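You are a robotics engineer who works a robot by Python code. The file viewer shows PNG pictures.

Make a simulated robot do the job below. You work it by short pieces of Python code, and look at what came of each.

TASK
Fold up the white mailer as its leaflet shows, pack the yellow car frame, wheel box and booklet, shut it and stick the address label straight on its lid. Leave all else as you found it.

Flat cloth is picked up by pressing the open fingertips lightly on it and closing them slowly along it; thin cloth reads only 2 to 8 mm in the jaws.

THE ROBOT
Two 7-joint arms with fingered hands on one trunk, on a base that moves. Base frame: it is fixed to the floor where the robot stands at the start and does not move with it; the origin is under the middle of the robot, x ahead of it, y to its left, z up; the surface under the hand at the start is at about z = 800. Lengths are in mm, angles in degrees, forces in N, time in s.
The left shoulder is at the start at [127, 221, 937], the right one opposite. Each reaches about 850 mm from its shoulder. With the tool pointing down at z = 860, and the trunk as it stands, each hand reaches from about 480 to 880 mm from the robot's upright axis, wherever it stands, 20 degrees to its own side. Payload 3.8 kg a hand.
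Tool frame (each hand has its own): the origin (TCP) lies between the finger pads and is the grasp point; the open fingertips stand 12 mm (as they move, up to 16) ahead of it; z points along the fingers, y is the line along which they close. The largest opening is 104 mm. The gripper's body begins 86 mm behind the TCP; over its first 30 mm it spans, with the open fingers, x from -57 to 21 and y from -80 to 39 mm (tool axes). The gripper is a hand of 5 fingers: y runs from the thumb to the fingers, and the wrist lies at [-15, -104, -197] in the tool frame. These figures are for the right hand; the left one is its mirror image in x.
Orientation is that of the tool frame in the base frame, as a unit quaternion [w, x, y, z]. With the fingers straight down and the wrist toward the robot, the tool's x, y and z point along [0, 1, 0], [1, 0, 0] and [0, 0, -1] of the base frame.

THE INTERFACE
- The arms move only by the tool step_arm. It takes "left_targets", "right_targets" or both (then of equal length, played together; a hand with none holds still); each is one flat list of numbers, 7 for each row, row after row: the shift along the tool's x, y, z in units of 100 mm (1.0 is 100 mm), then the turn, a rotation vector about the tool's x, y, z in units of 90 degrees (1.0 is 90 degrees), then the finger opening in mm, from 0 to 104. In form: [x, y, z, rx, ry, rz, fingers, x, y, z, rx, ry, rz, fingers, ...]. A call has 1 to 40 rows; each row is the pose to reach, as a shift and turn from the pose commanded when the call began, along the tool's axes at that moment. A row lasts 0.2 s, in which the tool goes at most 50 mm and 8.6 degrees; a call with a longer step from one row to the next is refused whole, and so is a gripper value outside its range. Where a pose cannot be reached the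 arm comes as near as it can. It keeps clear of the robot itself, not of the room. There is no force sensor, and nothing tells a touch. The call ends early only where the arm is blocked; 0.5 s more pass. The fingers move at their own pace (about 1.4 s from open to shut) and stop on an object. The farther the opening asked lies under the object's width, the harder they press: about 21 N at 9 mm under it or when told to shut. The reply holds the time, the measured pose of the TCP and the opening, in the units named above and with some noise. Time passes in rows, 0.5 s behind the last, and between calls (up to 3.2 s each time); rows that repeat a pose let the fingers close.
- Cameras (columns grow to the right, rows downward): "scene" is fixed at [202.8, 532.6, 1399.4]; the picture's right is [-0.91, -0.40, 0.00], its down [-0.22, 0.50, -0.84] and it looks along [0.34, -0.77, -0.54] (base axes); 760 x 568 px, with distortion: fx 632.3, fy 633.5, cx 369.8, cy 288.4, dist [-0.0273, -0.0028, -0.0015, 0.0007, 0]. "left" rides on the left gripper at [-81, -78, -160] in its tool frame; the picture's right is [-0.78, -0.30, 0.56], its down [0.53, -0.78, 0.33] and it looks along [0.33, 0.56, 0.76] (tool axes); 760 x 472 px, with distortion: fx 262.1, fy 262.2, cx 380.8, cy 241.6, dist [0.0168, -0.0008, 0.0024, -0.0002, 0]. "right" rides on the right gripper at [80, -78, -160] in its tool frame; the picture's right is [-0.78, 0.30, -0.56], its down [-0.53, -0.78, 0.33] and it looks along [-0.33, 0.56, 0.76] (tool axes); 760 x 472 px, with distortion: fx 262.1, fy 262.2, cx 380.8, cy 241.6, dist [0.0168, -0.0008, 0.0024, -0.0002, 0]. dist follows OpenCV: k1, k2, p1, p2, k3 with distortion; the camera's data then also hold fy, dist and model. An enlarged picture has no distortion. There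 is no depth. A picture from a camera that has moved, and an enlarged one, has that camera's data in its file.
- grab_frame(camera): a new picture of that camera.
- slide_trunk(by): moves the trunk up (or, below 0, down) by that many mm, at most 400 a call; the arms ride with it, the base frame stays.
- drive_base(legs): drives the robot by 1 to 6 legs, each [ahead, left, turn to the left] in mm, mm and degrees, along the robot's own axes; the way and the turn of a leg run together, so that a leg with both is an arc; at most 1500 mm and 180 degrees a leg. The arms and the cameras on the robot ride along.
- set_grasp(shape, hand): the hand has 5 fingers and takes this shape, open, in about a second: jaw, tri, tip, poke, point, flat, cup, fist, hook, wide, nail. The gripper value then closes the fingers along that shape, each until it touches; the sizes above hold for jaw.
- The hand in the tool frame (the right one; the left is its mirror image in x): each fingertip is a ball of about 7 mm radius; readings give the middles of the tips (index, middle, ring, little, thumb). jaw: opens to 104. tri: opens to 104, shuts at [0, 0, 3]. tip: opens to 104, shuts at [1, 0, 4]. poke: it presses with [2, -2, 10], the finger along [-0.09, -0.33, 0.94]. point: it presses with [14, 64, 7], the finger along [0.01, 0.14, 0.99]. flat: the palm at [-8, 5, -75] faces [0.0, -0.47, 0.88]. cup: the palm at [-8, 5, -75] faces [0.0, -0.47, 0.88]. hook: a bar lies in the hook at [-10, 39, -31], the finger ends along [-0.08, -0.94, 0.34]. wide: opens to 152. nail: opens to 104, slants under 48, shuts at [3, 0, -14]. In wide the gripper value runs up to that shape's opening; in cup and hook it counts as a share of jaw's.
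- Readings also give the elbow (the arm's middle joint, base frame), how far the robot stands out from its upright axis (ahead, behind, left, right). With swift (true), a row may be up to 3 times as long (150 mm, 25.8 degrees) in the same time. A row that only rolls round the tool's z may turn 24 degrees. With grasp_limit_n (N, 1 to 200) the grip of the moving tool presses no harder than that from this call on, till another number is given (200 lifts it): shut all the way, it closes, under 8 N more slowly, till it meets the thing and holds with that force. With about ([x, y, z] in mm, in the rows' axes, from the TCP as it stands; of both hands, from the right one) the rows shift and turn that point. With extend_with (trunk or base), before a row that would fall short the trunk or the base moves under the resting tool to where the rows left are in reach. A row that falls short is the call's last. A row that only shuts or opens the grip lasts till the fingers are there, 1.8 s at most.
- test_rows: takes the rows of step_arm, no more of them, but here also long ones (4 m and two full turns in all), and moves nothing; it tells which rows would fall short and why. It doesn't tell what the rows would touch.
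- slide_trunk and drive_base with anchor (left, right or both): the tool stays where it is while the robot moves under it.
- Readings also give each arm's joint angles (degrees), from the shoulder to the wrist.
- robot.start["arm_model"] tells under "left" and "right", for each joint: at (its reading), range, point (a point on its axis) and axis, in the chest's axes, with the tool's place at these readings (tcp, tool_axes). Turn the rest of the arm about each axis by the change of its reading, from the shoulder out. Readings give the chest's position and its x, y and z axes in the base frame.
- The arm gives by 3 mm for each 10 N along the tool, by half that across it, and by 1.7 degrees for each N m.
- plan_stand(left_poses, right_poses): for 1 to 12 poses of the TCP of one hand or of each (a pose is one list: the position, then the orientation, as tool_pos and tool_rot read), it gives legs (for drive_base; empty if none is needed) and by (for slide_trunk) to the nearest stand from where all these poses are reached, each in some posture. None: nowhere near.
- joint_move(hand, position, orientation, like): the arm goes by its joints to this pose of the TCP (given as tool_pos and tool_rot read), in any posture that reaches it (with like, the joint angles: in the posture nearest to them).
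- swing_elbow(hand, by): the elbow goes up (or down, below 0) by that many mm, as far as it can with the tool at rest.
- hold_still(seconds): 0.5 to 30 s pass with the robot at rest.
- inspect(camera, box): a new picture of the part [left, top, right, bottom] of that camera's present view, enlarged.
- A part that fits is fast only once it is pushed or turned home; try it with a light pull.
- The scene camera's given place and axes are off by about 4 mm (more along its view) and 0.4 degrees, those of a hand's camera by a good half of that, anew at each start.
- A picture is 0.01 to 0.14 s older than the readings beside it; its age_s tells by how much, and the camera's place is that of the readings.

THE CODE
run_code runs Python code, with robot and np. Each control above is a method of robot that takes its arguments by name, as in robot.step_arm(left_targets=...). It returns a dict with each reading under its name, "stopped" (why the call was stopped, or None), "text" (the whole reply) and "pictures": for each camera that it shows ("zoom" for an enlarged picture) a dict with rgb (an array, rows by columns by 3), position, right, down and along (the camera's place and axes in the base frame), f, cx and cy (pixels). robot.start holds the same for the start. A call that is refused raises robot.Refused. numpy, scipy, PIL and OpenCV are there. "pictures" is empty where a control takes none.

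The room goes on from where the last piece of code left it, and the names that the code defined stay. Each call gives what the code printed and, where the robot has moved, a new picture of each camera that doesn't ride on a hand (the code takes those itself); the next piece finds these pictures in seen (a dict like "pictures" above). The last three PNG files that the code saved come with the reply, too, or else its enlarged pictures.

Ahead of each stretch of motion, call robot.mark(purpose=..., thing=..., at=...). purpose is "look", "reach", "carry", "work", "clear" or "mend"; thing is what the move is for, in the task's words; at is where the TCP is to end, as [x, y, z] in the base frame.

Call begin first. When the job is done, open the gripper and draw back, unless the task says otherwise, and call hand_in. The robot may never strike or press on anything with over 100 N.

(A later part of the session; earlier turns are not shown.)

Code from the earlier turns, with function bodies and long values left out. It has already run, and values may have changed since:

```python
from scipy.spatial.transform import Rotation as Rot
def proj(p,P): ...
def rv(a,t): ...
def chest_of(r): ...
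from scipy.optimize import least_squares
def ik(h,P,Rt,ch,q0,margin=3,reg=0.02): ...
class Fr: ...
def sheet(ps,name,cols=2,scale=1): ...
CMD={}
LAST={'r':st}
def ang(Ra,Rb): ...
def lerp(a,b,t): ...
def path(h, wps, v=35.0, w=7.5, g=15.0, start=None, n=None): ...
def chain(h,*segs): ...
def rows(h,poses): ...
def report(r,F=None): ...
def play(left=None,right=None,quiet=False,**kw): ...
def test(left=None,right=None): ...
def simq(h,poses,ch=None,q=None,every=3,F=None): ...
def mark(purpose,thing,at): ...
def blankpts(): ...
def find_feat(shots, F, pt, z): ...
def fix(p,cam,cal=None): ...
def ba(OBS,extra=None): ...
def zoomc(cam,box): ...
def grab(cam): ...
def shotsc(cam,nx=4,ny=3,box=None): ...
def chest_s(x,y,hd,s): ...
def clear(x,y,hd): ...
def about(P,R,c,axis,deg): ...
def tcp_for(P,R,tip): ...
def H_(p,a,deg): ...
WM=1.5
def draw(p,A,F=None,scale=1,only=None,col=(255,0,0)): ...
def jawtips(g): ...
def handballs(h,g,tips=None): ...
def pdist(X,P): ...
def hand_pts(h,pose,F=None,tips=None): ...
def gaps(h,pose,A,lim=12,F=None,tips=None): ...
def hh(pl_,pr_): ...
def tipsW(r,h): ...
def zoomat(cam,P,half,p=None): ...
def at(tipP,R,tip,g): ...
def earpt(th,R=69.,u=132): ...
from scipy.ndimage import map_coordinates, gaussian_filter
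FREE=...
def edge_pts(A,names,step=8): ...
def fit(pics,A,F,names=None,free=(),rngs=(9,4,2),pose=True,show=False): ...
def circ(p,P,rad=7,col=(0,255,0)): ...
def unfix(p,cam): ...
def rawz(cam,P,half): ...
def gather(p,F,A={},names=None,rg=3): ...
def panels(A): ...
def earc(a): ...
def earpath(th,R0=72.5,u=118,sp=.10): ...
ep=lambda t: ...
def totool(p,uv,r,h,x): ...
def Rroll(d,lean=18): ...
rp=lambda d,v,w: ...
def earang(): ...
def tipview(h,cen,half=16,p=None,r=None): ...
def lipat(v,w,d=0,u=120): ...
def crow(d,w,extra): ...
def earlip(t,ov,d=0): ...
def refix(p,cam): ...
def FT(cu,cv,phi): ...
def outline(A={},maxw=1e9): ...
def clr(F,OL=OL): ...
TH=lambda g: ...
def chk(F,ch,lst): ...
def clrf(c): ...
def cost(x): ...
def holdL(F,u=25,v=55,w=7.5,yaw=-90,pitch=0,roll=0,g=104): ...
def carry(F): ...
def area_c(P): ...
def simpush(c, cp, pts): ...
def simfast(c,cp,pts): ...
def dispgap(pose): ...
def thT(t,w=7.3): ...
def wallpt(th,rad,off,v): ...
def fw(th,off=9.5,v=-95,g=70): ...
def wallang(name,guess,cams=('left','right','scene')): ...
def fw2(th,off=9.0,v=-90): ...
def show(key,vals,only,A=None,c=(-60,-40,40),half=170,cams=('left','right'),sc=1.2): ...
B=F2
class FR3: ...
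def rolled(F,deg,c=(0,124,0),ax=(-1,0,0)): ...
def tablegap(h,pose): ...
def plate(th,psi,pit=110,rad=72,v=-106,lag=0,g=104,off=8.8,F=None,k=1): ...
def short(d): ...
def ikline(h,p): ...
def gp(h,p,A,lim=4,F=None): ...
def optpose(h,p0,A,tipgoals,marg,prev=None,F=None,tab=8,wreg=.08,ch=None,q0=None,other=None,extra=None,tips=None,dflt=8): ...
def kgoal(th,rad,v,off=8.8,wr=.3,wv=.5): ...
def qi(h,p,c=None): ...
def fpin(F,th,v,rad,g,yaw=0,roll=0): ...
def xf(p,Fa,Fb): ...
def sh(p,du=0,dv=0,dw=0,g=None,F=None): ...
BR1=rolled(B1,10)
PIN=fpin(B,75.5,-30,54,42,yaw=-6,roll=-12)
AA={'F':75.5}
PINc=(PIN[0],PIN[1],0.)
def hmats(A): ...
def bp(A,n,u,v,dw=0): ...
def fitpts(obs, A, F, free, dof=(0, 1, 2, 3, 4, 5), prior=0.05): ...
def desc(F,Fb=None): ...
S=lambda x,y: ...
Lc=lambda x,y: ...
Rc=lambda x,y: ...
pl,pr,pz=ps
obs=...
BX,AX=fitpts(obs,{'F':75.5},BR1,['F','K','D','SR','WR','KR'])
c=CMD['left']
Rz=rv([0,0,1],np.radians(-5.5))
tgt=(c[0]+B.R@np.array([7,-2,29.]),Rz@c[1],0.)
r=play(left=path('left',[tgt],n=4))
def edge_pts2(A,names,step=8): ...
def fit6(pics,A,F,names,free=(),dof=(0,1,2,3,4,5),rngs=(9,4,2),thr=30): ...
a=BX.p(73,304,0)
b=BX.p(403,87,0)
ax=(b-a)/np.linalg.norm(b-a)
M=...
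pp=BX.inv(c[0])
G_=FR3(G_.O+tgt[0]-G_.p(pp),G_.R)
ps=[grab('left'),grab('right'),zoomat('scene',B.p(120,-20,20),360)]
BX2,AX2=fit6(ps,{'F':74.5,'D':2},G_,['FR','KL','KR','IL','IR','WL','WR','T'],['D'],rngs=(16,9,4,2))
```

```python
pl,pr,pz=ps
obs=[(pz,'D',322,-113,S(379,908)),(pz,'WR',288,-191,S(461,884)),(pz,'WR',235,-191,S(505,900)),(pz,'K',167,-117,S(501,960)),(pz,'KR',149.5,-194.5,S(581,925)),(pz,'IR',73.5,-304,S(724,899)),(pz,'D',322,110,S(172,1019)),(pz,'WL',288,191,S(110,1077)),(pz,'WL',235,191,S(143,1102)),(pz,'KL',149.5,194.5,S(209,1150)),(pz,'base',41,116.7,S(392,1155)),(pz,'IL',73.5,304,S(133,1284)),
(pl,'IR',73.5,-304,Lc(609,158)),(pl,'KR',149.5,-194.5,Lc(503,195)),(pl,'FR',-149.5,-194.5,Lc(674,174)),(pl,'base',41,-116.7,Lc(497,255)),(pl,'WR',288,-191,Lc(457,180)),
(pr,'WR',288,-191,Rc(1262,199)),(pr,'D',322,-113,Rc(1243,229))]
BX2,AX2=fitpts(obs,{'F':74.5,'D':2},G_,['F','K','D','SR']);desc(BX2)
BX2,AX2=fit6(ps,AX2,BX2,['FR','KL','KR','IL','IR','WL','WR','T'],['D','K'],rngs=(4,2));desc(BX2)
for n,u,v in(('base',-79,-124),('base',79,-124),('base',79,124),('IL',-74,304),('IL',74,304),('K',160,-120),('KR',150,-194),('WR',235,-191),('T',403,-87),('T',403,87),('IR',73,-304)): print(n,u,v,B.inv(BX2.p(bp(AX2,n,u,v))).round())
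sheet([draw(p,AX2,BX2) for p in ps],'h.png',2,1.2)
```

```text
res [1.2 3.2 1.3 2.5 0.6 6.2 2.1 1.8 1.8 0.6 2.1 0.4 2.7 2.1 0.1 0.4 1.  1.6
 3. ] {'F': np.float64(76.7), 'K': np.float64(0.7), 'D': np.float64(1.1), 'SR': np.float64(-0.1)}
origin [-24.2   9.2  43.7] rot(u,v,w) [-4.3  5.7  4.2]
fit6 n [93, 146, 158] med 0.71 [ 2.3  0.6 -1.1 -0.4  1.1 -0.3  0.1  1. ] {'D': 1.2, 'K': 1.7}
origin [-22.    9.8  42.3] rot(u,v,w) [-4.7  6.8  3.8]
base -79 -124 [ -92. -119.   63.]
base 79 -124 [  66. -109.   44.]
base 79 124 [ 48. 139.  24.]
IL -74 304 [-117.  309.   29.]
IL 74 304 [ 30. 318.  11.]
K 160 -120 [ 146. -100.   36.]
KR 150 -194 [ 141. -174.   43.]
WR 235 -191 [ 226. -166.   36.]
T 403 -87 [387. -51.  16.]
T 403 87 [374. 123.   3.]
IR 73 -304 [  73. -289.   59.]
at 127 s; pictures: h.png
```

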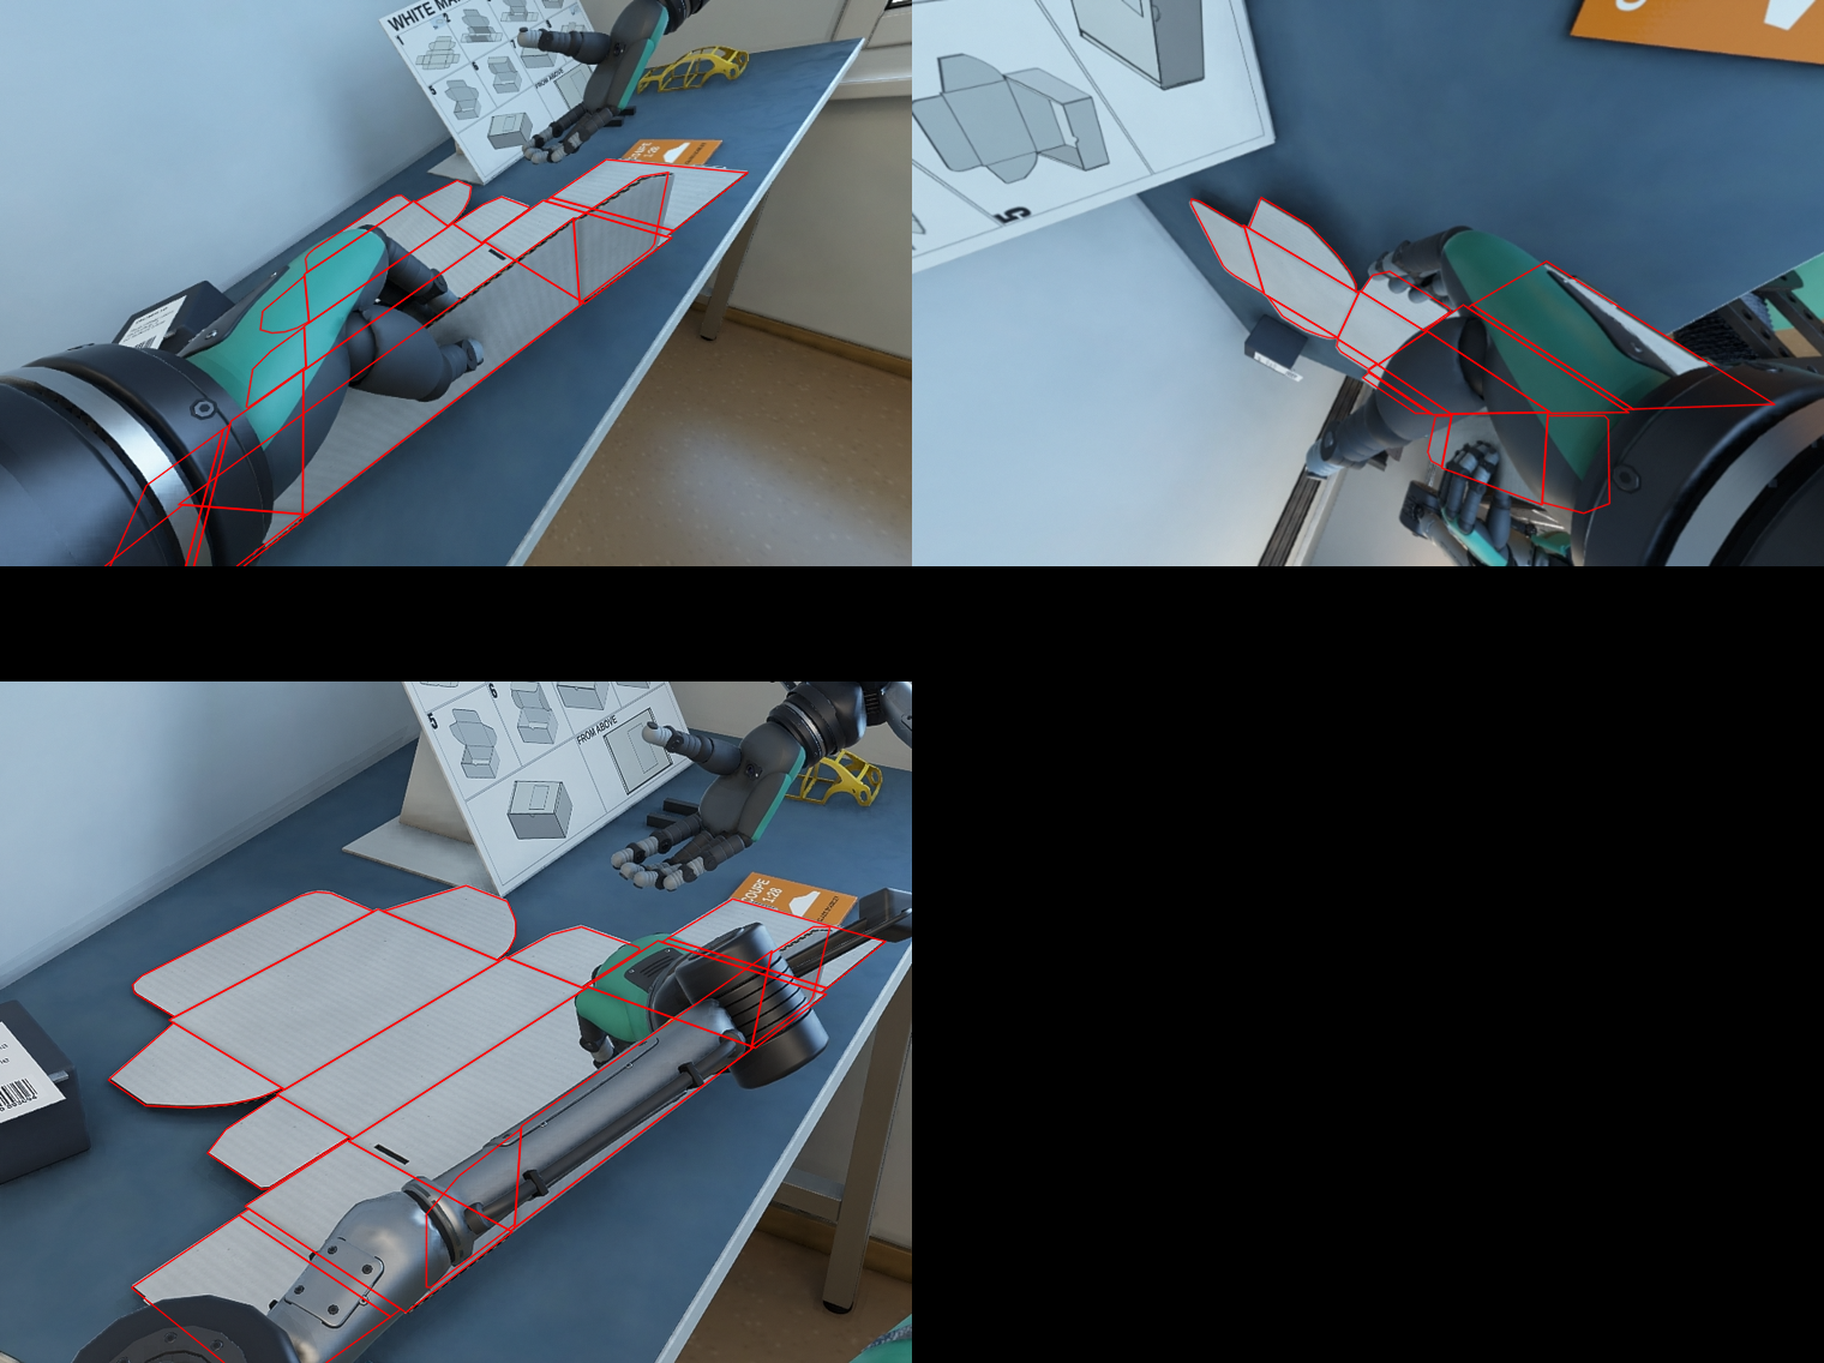

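```python
def forearm(h,pose,el,A,F):
    w=pose[0]+pose[1]@np.array([-15 if h=='right' else 15,-104,-197.]);P=np.linspace(w,el,25);X=F.inv(P);o={}
    for n,Q in panels(A).items():
        d=(pdist(X,Q)-np.linspace(36,52,25)).min()
        if d<30:o[n]=round(d)
    return o
c=CMD['left'];d=B.R@np.array([24,10,8.]);tgt=(c[0]+d,c[1],0.)
G_=FR3(BX2.O+B.R@np.array([24,10,6.]),BX2.R)
def levelframe(G,u=160,v=-106):
    # frame with the blank's yaw and a small roll, through the point under which the fingers go
    yaw=np.degrees(np.arctan2(G.R[1,0],G.R[0,0]));F=Fr((0,0),yaw,0);R=rv(-F.R[:,0],np.radians(5))@F.R;P=G.p(bp(AX2,'K',u,v))
    return FR3(P-R@np.array([u,v,1.6]),R)
LF=levelframe(G_)
PRE=plate(0,16,108,rad=76,v=-216,off=13,F=LF);INS=plate(0,14,112,rad=76,off=11,F=LF)
for p in (PRE,lerp(PRE,INS,.5),INS):
    q,e,a,el=ik('right',p[0],p[1],chest_of(LAST['r']),np.array(LAST['r']['right_joint angles'],float))
    print(tablegap('right',p),gp('right',p,AX2,10,F=G_),q.round(),round(e),B.inv(el).round(),forearm('right',p,el,AX2,G_))
pr_=path('right',[PRE],n=4);pl_=path('left',[tgt],n=4)
print([gp('right',p,AX2,8,F=BX2) for p in pr_])
test(left=pl_,right=pr_)
```

```text
(17, 'f1') {'palm-IR': 8} [ 98.  22. -32.  11. 101. -90.  87.] 11 [-218. -295.  181.] {}
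(12, 'f1') {'f2-KR': 7, 'f1-KR': 3, 'f0-KR': 6, 'palm-IR': 7} [ 97.  18. -33.  11. 103. -88.  87.] 5 [-212. -274.  175.] {}
(7, 'f1') {'f2-K': 6, 'f1-K': 2, 'f0-K': 3, 'f1-D': 7, 'f0-D': 1, 'f2-KR': 9, 'f1-KR': 8, 'palm-KR': -5, 'f0-KR': 4, 'f0-WR': 2, 'palm-SR': 4, 'palm-PR': 8, 'palm-IR': 9} [ 96.  13. -25.  11.  98. -87.  87.] 1 [-208. -252.  167.] {'IR': 19}
[{}, {}, {}, {}]
right hand would fall short: row 2, 3, 4 (row 2: the arm is stretched; short by 4.0 mm and 1.0 degrees; the last pose is in reach with the trunk moved by -50.0 mm; with extend_with the robot looks for a place from which the rows are in reach)
left fingertips at the last pose, as now bent (base frame): [[396.0, -199.0, 917.0], [403.0, -185.0, 911.0], [410.0, -170.0, 908.0], [424.0, -157.0, 914.0], [388.0, -188.0, 914.0]]
right fingertips at the last pose, as now bent (base frame): [[554.0, -470.0, 840.0], [541.0, -459.0, 838.0], [526.0, -451.0, 836.0], [502.0, -457.0, 835.0], [529.0, -486.0, 954.0]]
at 127 s; pictures: scene
```

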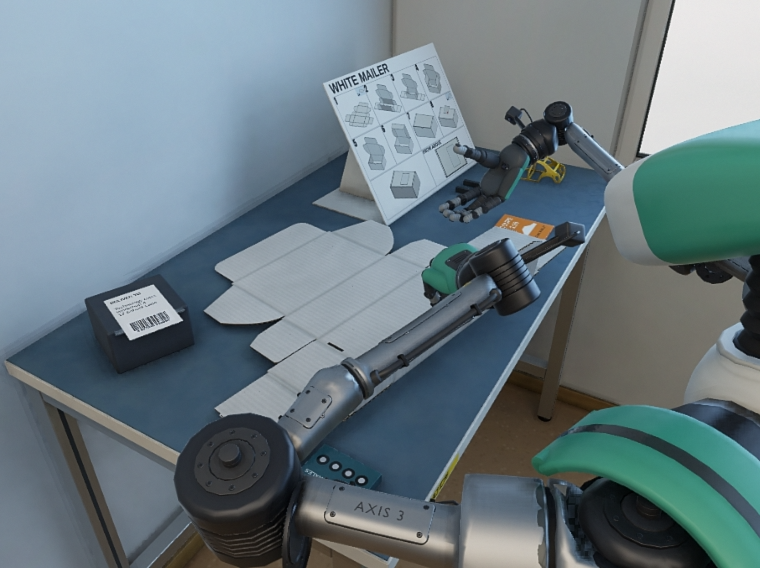

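```python
c=CMD['left'];d=B.R@np.array([6,45,8.]);tgt=(c[0]+d,c[1],0.)
pp=BX2.inv(c[0]);Rz=rv([0,0,1],np.radians(-4.9));G_=FR3(BX2.O,Rz@BX2.R);G_=FR3(G_.O+tgt[0]-G_.p(pp)-[0,0,1],G_.R)
LF=levelframe(G_)
PRE=plate(0,15,108,rad=77,v=-222,off=13,F=LF);INS=plate(0,13,112,rad=77,off=11,F=LF)
for p in (PRE,lerp(PRE,INS,.5),INS):
    q,e,a,el=ik('right',p[0],p[1],chest_of(LAST['r']),np.array(LAST['r']['right_joint angles'],float))
    print(tablegap('right',p),gp('right',p,AX2,10,F=G_),q.round(),round(e),B.inv(el).round(),forearm('right',p,el,AX2,G_))
pl_=path('left',[tgt],n=4);pr_=[CMD['right']]*2+path('right',[PRE],n=4)
t=test(left=pl_,right=pr_)
if t.startswith('every'):
    mark('work','front wall: swing the blank off the wheel box; right hand beside the back wall',tgt[0])
    r=play(left=pl_,right=pr_)
    ps=[grab('left'),grab('right'),zoomat('scene',B.p(120,20,20),380)]
    BX3,AX3=fit6(ps,AX2,G_,['FR','KL','KR','IL','IR','WL','WR','T'],['D','K'],rngs=(9,6,4,2));desc(BX3)
    for n,u,v in(('base',-79,-124),('base',79,-124),('base',79,124),('IL',-74,304),('IL',74,304),('K',160,-120),('KR',150,-194),('WR',235,-191),('T',403,-87),('T',403,87),('IR',73,-304)): print(n,u,v,B.inv(BX3.p(bp(AX3,n,u,v))).round())
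    sheet([draw(p,AX3,BX3) for p in ps],'h.png',2,1.2)
```

```text
(19, 'f1') {} [ 80.  30. -22.  43.  99. -88. 103.] 0 [-253. -335.  108.] {}
(13, 'f1') {'f2-KR': 7, 'f1-KR': 3, 'f0-KR': 6} [ 77.  26. -22.  50.  99. -83. 106.] 0 [-253. -318.   89.] {}
(8, 'f1') {'f2-K': 6, 'f1-K': 2, 'f0-K': 3, 'f1-D': 6, 'f0-D': 1, 'f2-KR': 9, 'f1-KR': 7, 'palm-KR': -5, 'f0-KR': 5, 'f1-WR': 9, 'f0-WR': 1, 'palm-SR': 7} [ 75.  22. -23.  52.  98. -78. 108.] 0 [-249. -297.   76.] {'IR': -1}
every row is in reach
left fingertips at the last pose, as now bent (base frame): [[395.0, -159.0, 917.0], [402.0, -146.0, 911.0], [410.0, -131.0, 908.0], [423.0, -117.0, 914.0], [387.0, -149.0, 914.0]]
right fingertips at the last pose, as now bent (base frame): [[527.0, -449.0, 841.0], [515.0, -437.0, 840.0], [500.0, -428.0, 838.0], [476.0, -432.0, 836.0], [502.0, -464.0, 956.0]]
left uvw [-99.1  24.3 117.9] err [-1.8 -0.5  1.1] ang 0.3 open 0.3 q [102, 51, -72, 136, 50, -70, 83] elb [-279.  450.  191.]
right uvw [ 142.5 -197.7   96.6] err [-0.2 -0.1  0.6] ang 0.4 open 101.2 q [80, 30, -21, 45, 98, -88, 103] elb [-250. -336.  107.]
fit6 n [103, 135, 179] med 0.54 [-1.8 -0.7 -1.7 -0.1  1.9 -0.   0.4  1. ] {'D': 1.7, 'K': 2.7}
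origin [-15.7  47.   47.8] rot(u,v,w) [-4.5  8.9 -1.2]
base -79 -124 [-96. -75.  71.]
base 79 -124 [ 61. -79.  47.]
base 79 124 [ 65. 169.  27.]
IL -74 304 [-84. 353.  36.]
IL 74 304 [ 62. 349.  14.]
K 160 -120 [142. -77.  38.]
KR 150 -194 [ 131. -151.   45.]
WR 235 -191 [ 216. -150.   38.]
T 403 -87 [386. -49.  16.]
T 403 87 [388. 125.   2.]
IR 73 -304 [  52. -259.   62.]
at 128 s; pictures: scene, h.png
```

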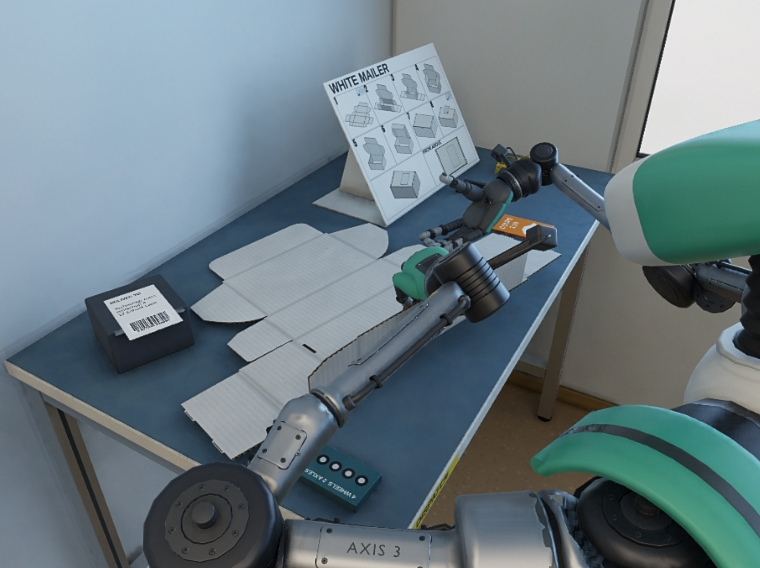

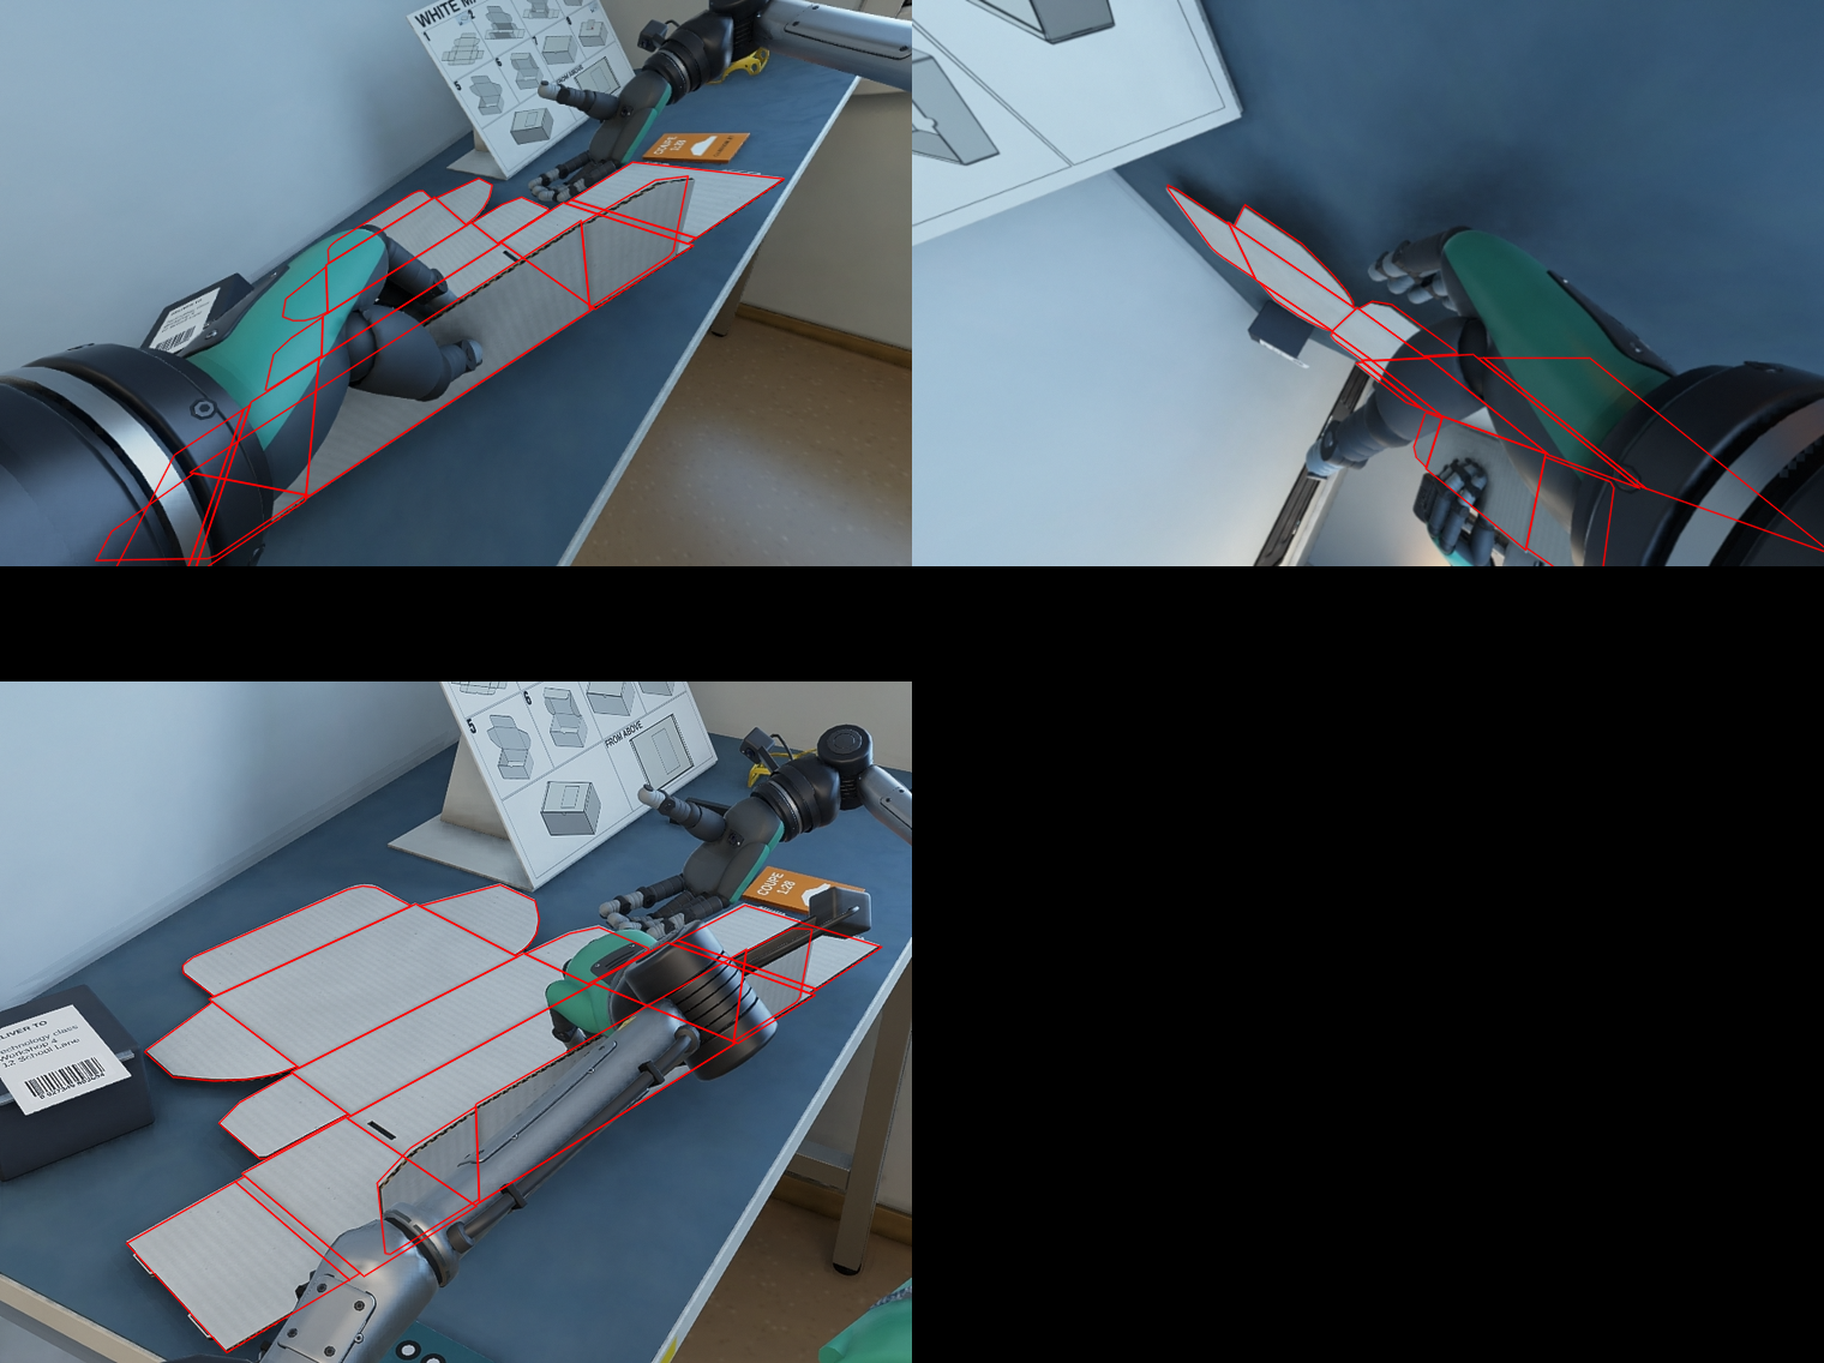

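```python
LF=levelframe(BX3)
def tipw(p,k=1): return B.inv(p[0]+p[1]@jawtips(p[2])[k])
def setw(p,w,k=1): return sh(p,dw=w-tipw(p,k)[2])
a=setw(plate(0,15,101,rad=77,v=-212,F=LF),31);b=setw(plate(0,14,102,rad=77,v=-160,F=LF),30.5);c_=setw(plate(0,12,112,rad=76,v=-106,F=LF),38)
for p in (a,b,lerp(b,c_,.5),c_): print(tablegap('right',p),tipw(p).round(),gp('right',p,AX3,8,F=BX3))
mark('reach','back wall',c_[0])
r=robot.swing_elbow(hand='right',by=45);LAST['r']=r;report(r)
pr_=path('right',[a,b,c_],v=20,w=5)
t=test(right=pr_)
if t.startswith('every'):
    r=play(right=pr_)
    print(B.inv(tipsW(r,'right')).round(1))
    ps=[grab('left'),grab('right'),zoomat('scene',B.p(120,20,20),380),zoomat('left',B.p(130,-110,40),110)]
    BX4,AX4=fit6(ps[:3],AX3,BX3,['FR','KL','KR','IL','IR','WL','WR','T'],['D','K'],rngs=(12,8,4,2));desc(BX4)
    sheet([draw(p,AX4,BX4) for p in ps],'h.png',2,1.2)
```

```text
(15, 'f1') [ 135. -169.   31.] {}
(14, 'f1') [ 137. -117.   30.] {'f2-KR': 6, 'f1-KR': 2, 'f0-KR': 5}
(14, 'f1') [137. -91.  34.] {'f2-K': 6, 'f1-K': 5, 'f2-KR': 1, 'f1-KR': -3, 'palm-KR': 7, 'f0-KR': -1, 'f3-KR': 2, 'f0-WR': -2, 'palm-SR': 8}
(15, 'f1') [137. -64.  38.] {'f2-K': -5, 'f1-K': -9, 'f0-K': -5, 'f3-K': 1, 'f1-D': 3, 'f0-D': -7, 'f2-KR': -2, 'f1-KR': -4, 'palm-KR': -11, 'f0-KR': -6, 'f3-KR': 0, 'f1-WR': 7, 'f0-WR': -8, 'palm-SR': 7}
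left uvw [-99.1  24.2 117.7] err [-1.8 -0.7  0.9] ang 0.3 open 0.3 q [102, 51, -72, 136, 50, -69, 83] elb [-279.  450.  191.]
right uvw [ 142.3 -198.3   96.1] err [-0.4 -0.6  0.1] ang 0.5 open 101.2 q [91, 41, -61, 45, 133, -76, 97] elb [-262. -373.  150.]
every row is in reach
right fingertips at the last pose, as now bent (base frame): [[577.0, -345.0, 840.0], [564.0, -334.0, 839.0], [550.0, -325.0, 836.0], [526.0, -330.0, 833.0], [548.0, -367.0, 952.0]]
left uvw [-99.3  24.7 118. ] err [-2.  -0.2  1.2] ang 0.4 open 0.3 q [102, 51, -72, 136, 50, -70, 83] elb [-284.  451.  191.]
right uvw [140.  -88.   93.3] err [-2.  -1.4 -0.1] ang 0.5 open 101.2 q [88, 35, -61, 53, 134, -66, 101] elb [-248. -344.  133.]
[[ 151.3  -70.2   37.3]
 [ 135.3  -66.5   38.4]
 [ 118.   -64.7   35.1]
 [  99.8  -80.4   32.4]
 [ 135.3 -102.9  151.5]]
fit6 n [95, 121, 180] med 0.63 [-4.2  3.4  2.2 -1.2 -1.7  2.3 -2.5  0. ] {'D': -0.8, 'K': 2.7}
origin [-19.5  50.7  50.3] rot(u,v,w) [-5.5  7.2  1.3]
at 131 s; pictures: scene, h.png
```

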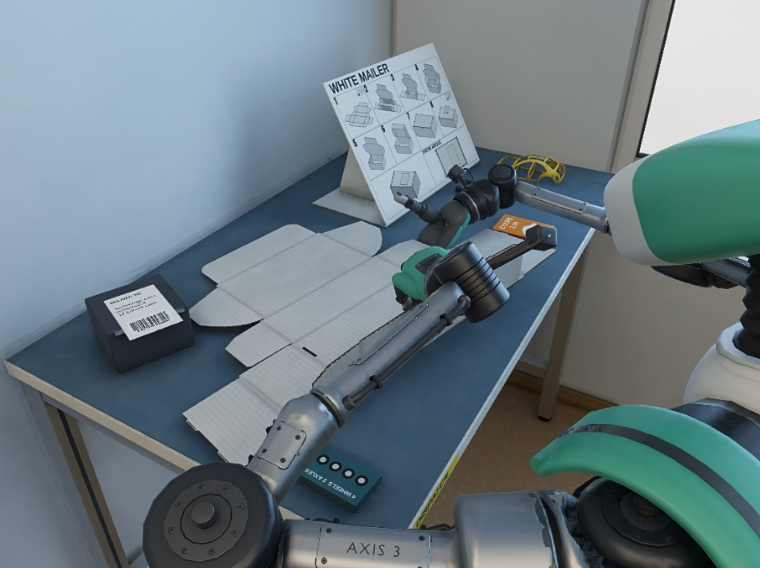

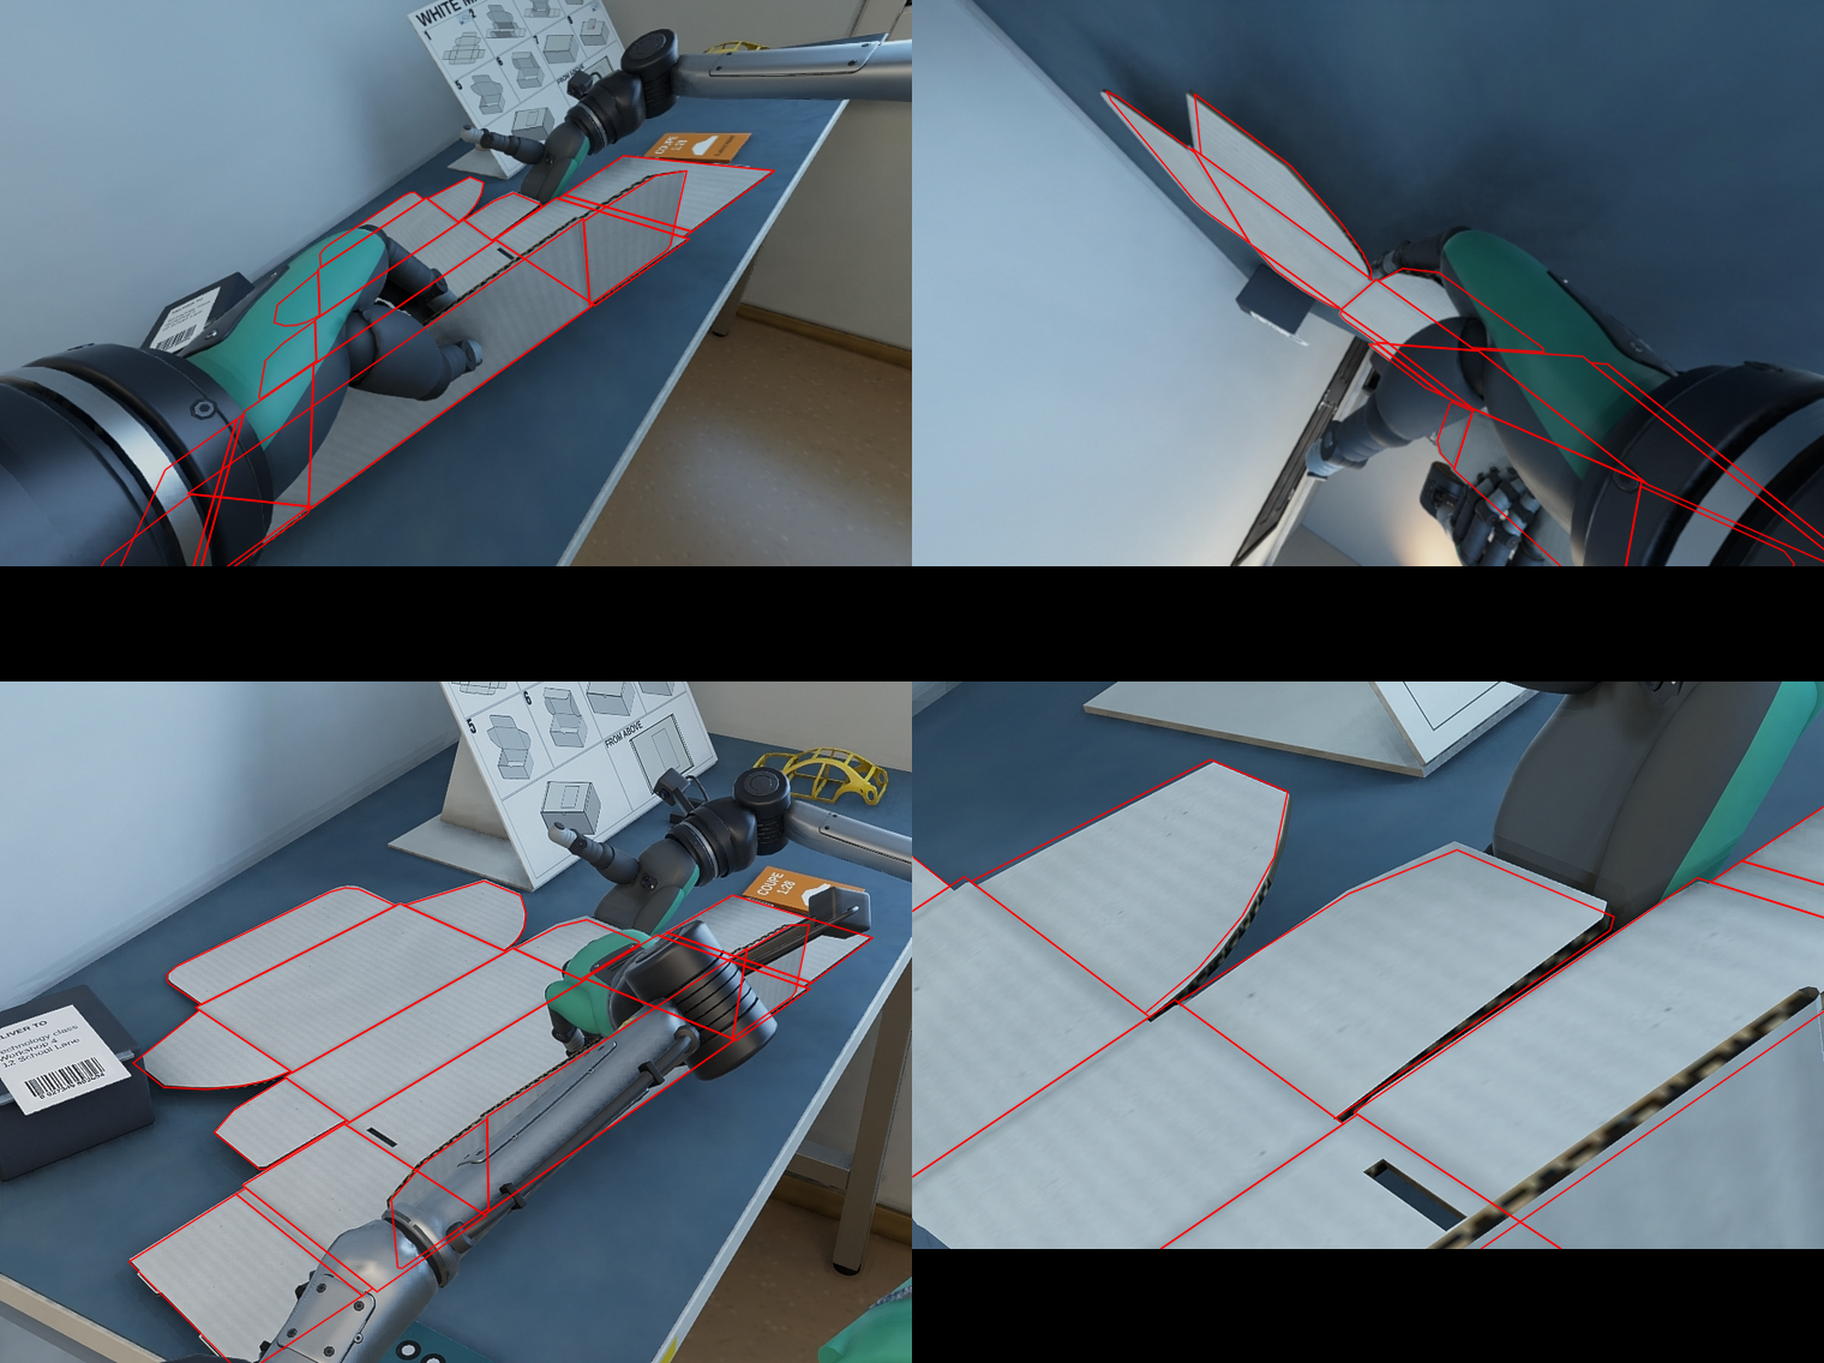

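```python
print(BX4.inv(tipsW(LAST['r'],'right')).round(1),BX4.inv(CMD['left'][0]).round(1))
B2=Fr(B.p(-9,50,0)[:2],B.ang+.5,800.)
BR2=rolled(B2,6.2,c=(0,305,0))
c=CMD['left'];pp=BX4.inv(c[0]);low=(BR2.p(pp),c[1],0.)
print(B.inv(c[0]).round(),B.inv(low[0]).round())
HK=holdL(B2,-26,-12,13,-75,0,25)
HKu=sh(HK,dw=60,du=6)
op=(low[0],low[1],40.);up=(low[0]-low[1][:,2]*58,low[1],55.)
mid=(B2.p(-60,-18,160),lerp(up,HKu,.55)[1],75.)
mid2=(B2.p(-22,-12,125),HKu[1],104.)
A_={'F':75.5}
pl1=path('left',[low],n=3)
pl2=path('left',[up,mid,mid2,HKu],start=op,v=24,w=8)
print([{k:v for k,v in gp('left',p,A_,12,F=BR2).items()} for p in pl2],[hh(p,CMD['right'])[0] for p in pl2])
test(left=pl1+[op]+pl2);simq('left',pl2);
```

```text
[[ 169.  -124.    -3.3]
 [ 153.1 -120.    -3.8]
 [ 136.3 -117.4   -9.1]
 [ 118.4 -132.2  -15.6]
 [ 138.1 -166.8  104.3]] [-86.  -29.7  53.5]
[-97.  25. 117.] [-95.  27.  89.]
[{}, {}, {}, {}, {'th-F': 10}, {'th-F': 12}, {}, {}, {}, {}, {}, {}, {}, {}] [203, 217, 221, 214, 207, 201, 189, 178, 166, 155, 146, 135, 120, 107]
every row is in reach
left fingertips at the last pose, as now bent (base frame): [[456.0, -175.0, 867.0], [470.0, -175.0, 874.0], [484.0, -173.0, 886.0], [493.0, -178.0, 902.0], [462.0, -163.0, 870.0]]
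0 [101, 54, -72, 137, 50, -67, 82] 0.0 0.0 [-294.  463.  189.]
3 [106, 54, -69, 133, 62, -67, 65] 0.0 0.0 [-292.  463.  209.]
6 [111, 47, -71, 123, 71, -66, 36] 0.0 0.0 [-270.  439.  224.]
9 [111, 43, -74, 116, 76, -65, 8] 0.0 0.0 [-256.  423.  226.]
12 [109, 42, -78, 113, 75, -63, -8] 0.0 0.0 [-251.  416.  214.]
13 [107, 42, -79, 114, 72, -61, -7] 0.0 0.0 [-252.  418.  204.]
at 131 s; pictures: scene
```

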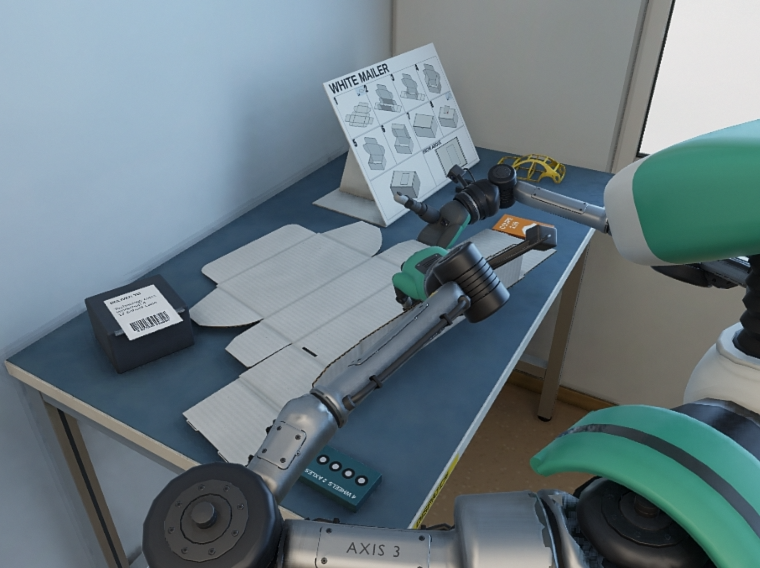

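```python
mark('clear','front wall; left hand goes on to hold the base',HKu[0])
r=play(left=pl1,quiet=True)
r=play(left=[op],quiet=True)
r=play(left=pl2)
ps=[grab('left'),grab('right'),zoomat('scene',B.p(120,20,20),380)]
BX5,AX5=fit6(ps,{'F':76,'D':-1,'K':1},BR2,['F','FL','FR','KL','KR','IL','IR','WL','WR','T'],['D','K','F'],rngs=(14,8,4,2));desc(BX5)
print(BX5.inv(tipsW(LAST['r'],'right')).round(1))
sheet([draw(p,AX5,BX5) for p in ps],'h.png',2,1.2)
```

```text
left uvw [-31.1  39.4  72.6] err [-2.3  1.6 -0.4] ang 0.4 open 102.0 q [108, 42, -80, 114, 72, -60, -6] elb [-254.  419.  210.]
right uvw [140. -86.  94.] err [-2.   0.6  0.6] ang 0.3 open 100.6 q [88, 35, -61, 54, 134, -66, 102] elb [-249. -346.  131.]
fit6 n [39, 97, 146] med 0.48 [-0.5 -1.4 -6.4 -0.4 -4.9 -1.7 -1.  -0.8 22.8] {'D': -2.0, 'K': 0.2, 'F': 98.8}
origin [-9.5 49.7 26.7] rot(u,v,w) [-6.6 -5.  -0.9]
[[ 162.9 -117.1   -6.5]
 [ 145.9 -110.9  -13.8]
 [ 129.  -109.8  -14.8]
 [ 110.8 -125.5  -17.7]
 [ 157.2 -161.5   93.6]]
at 138 s; pictures: scene, h.png
```

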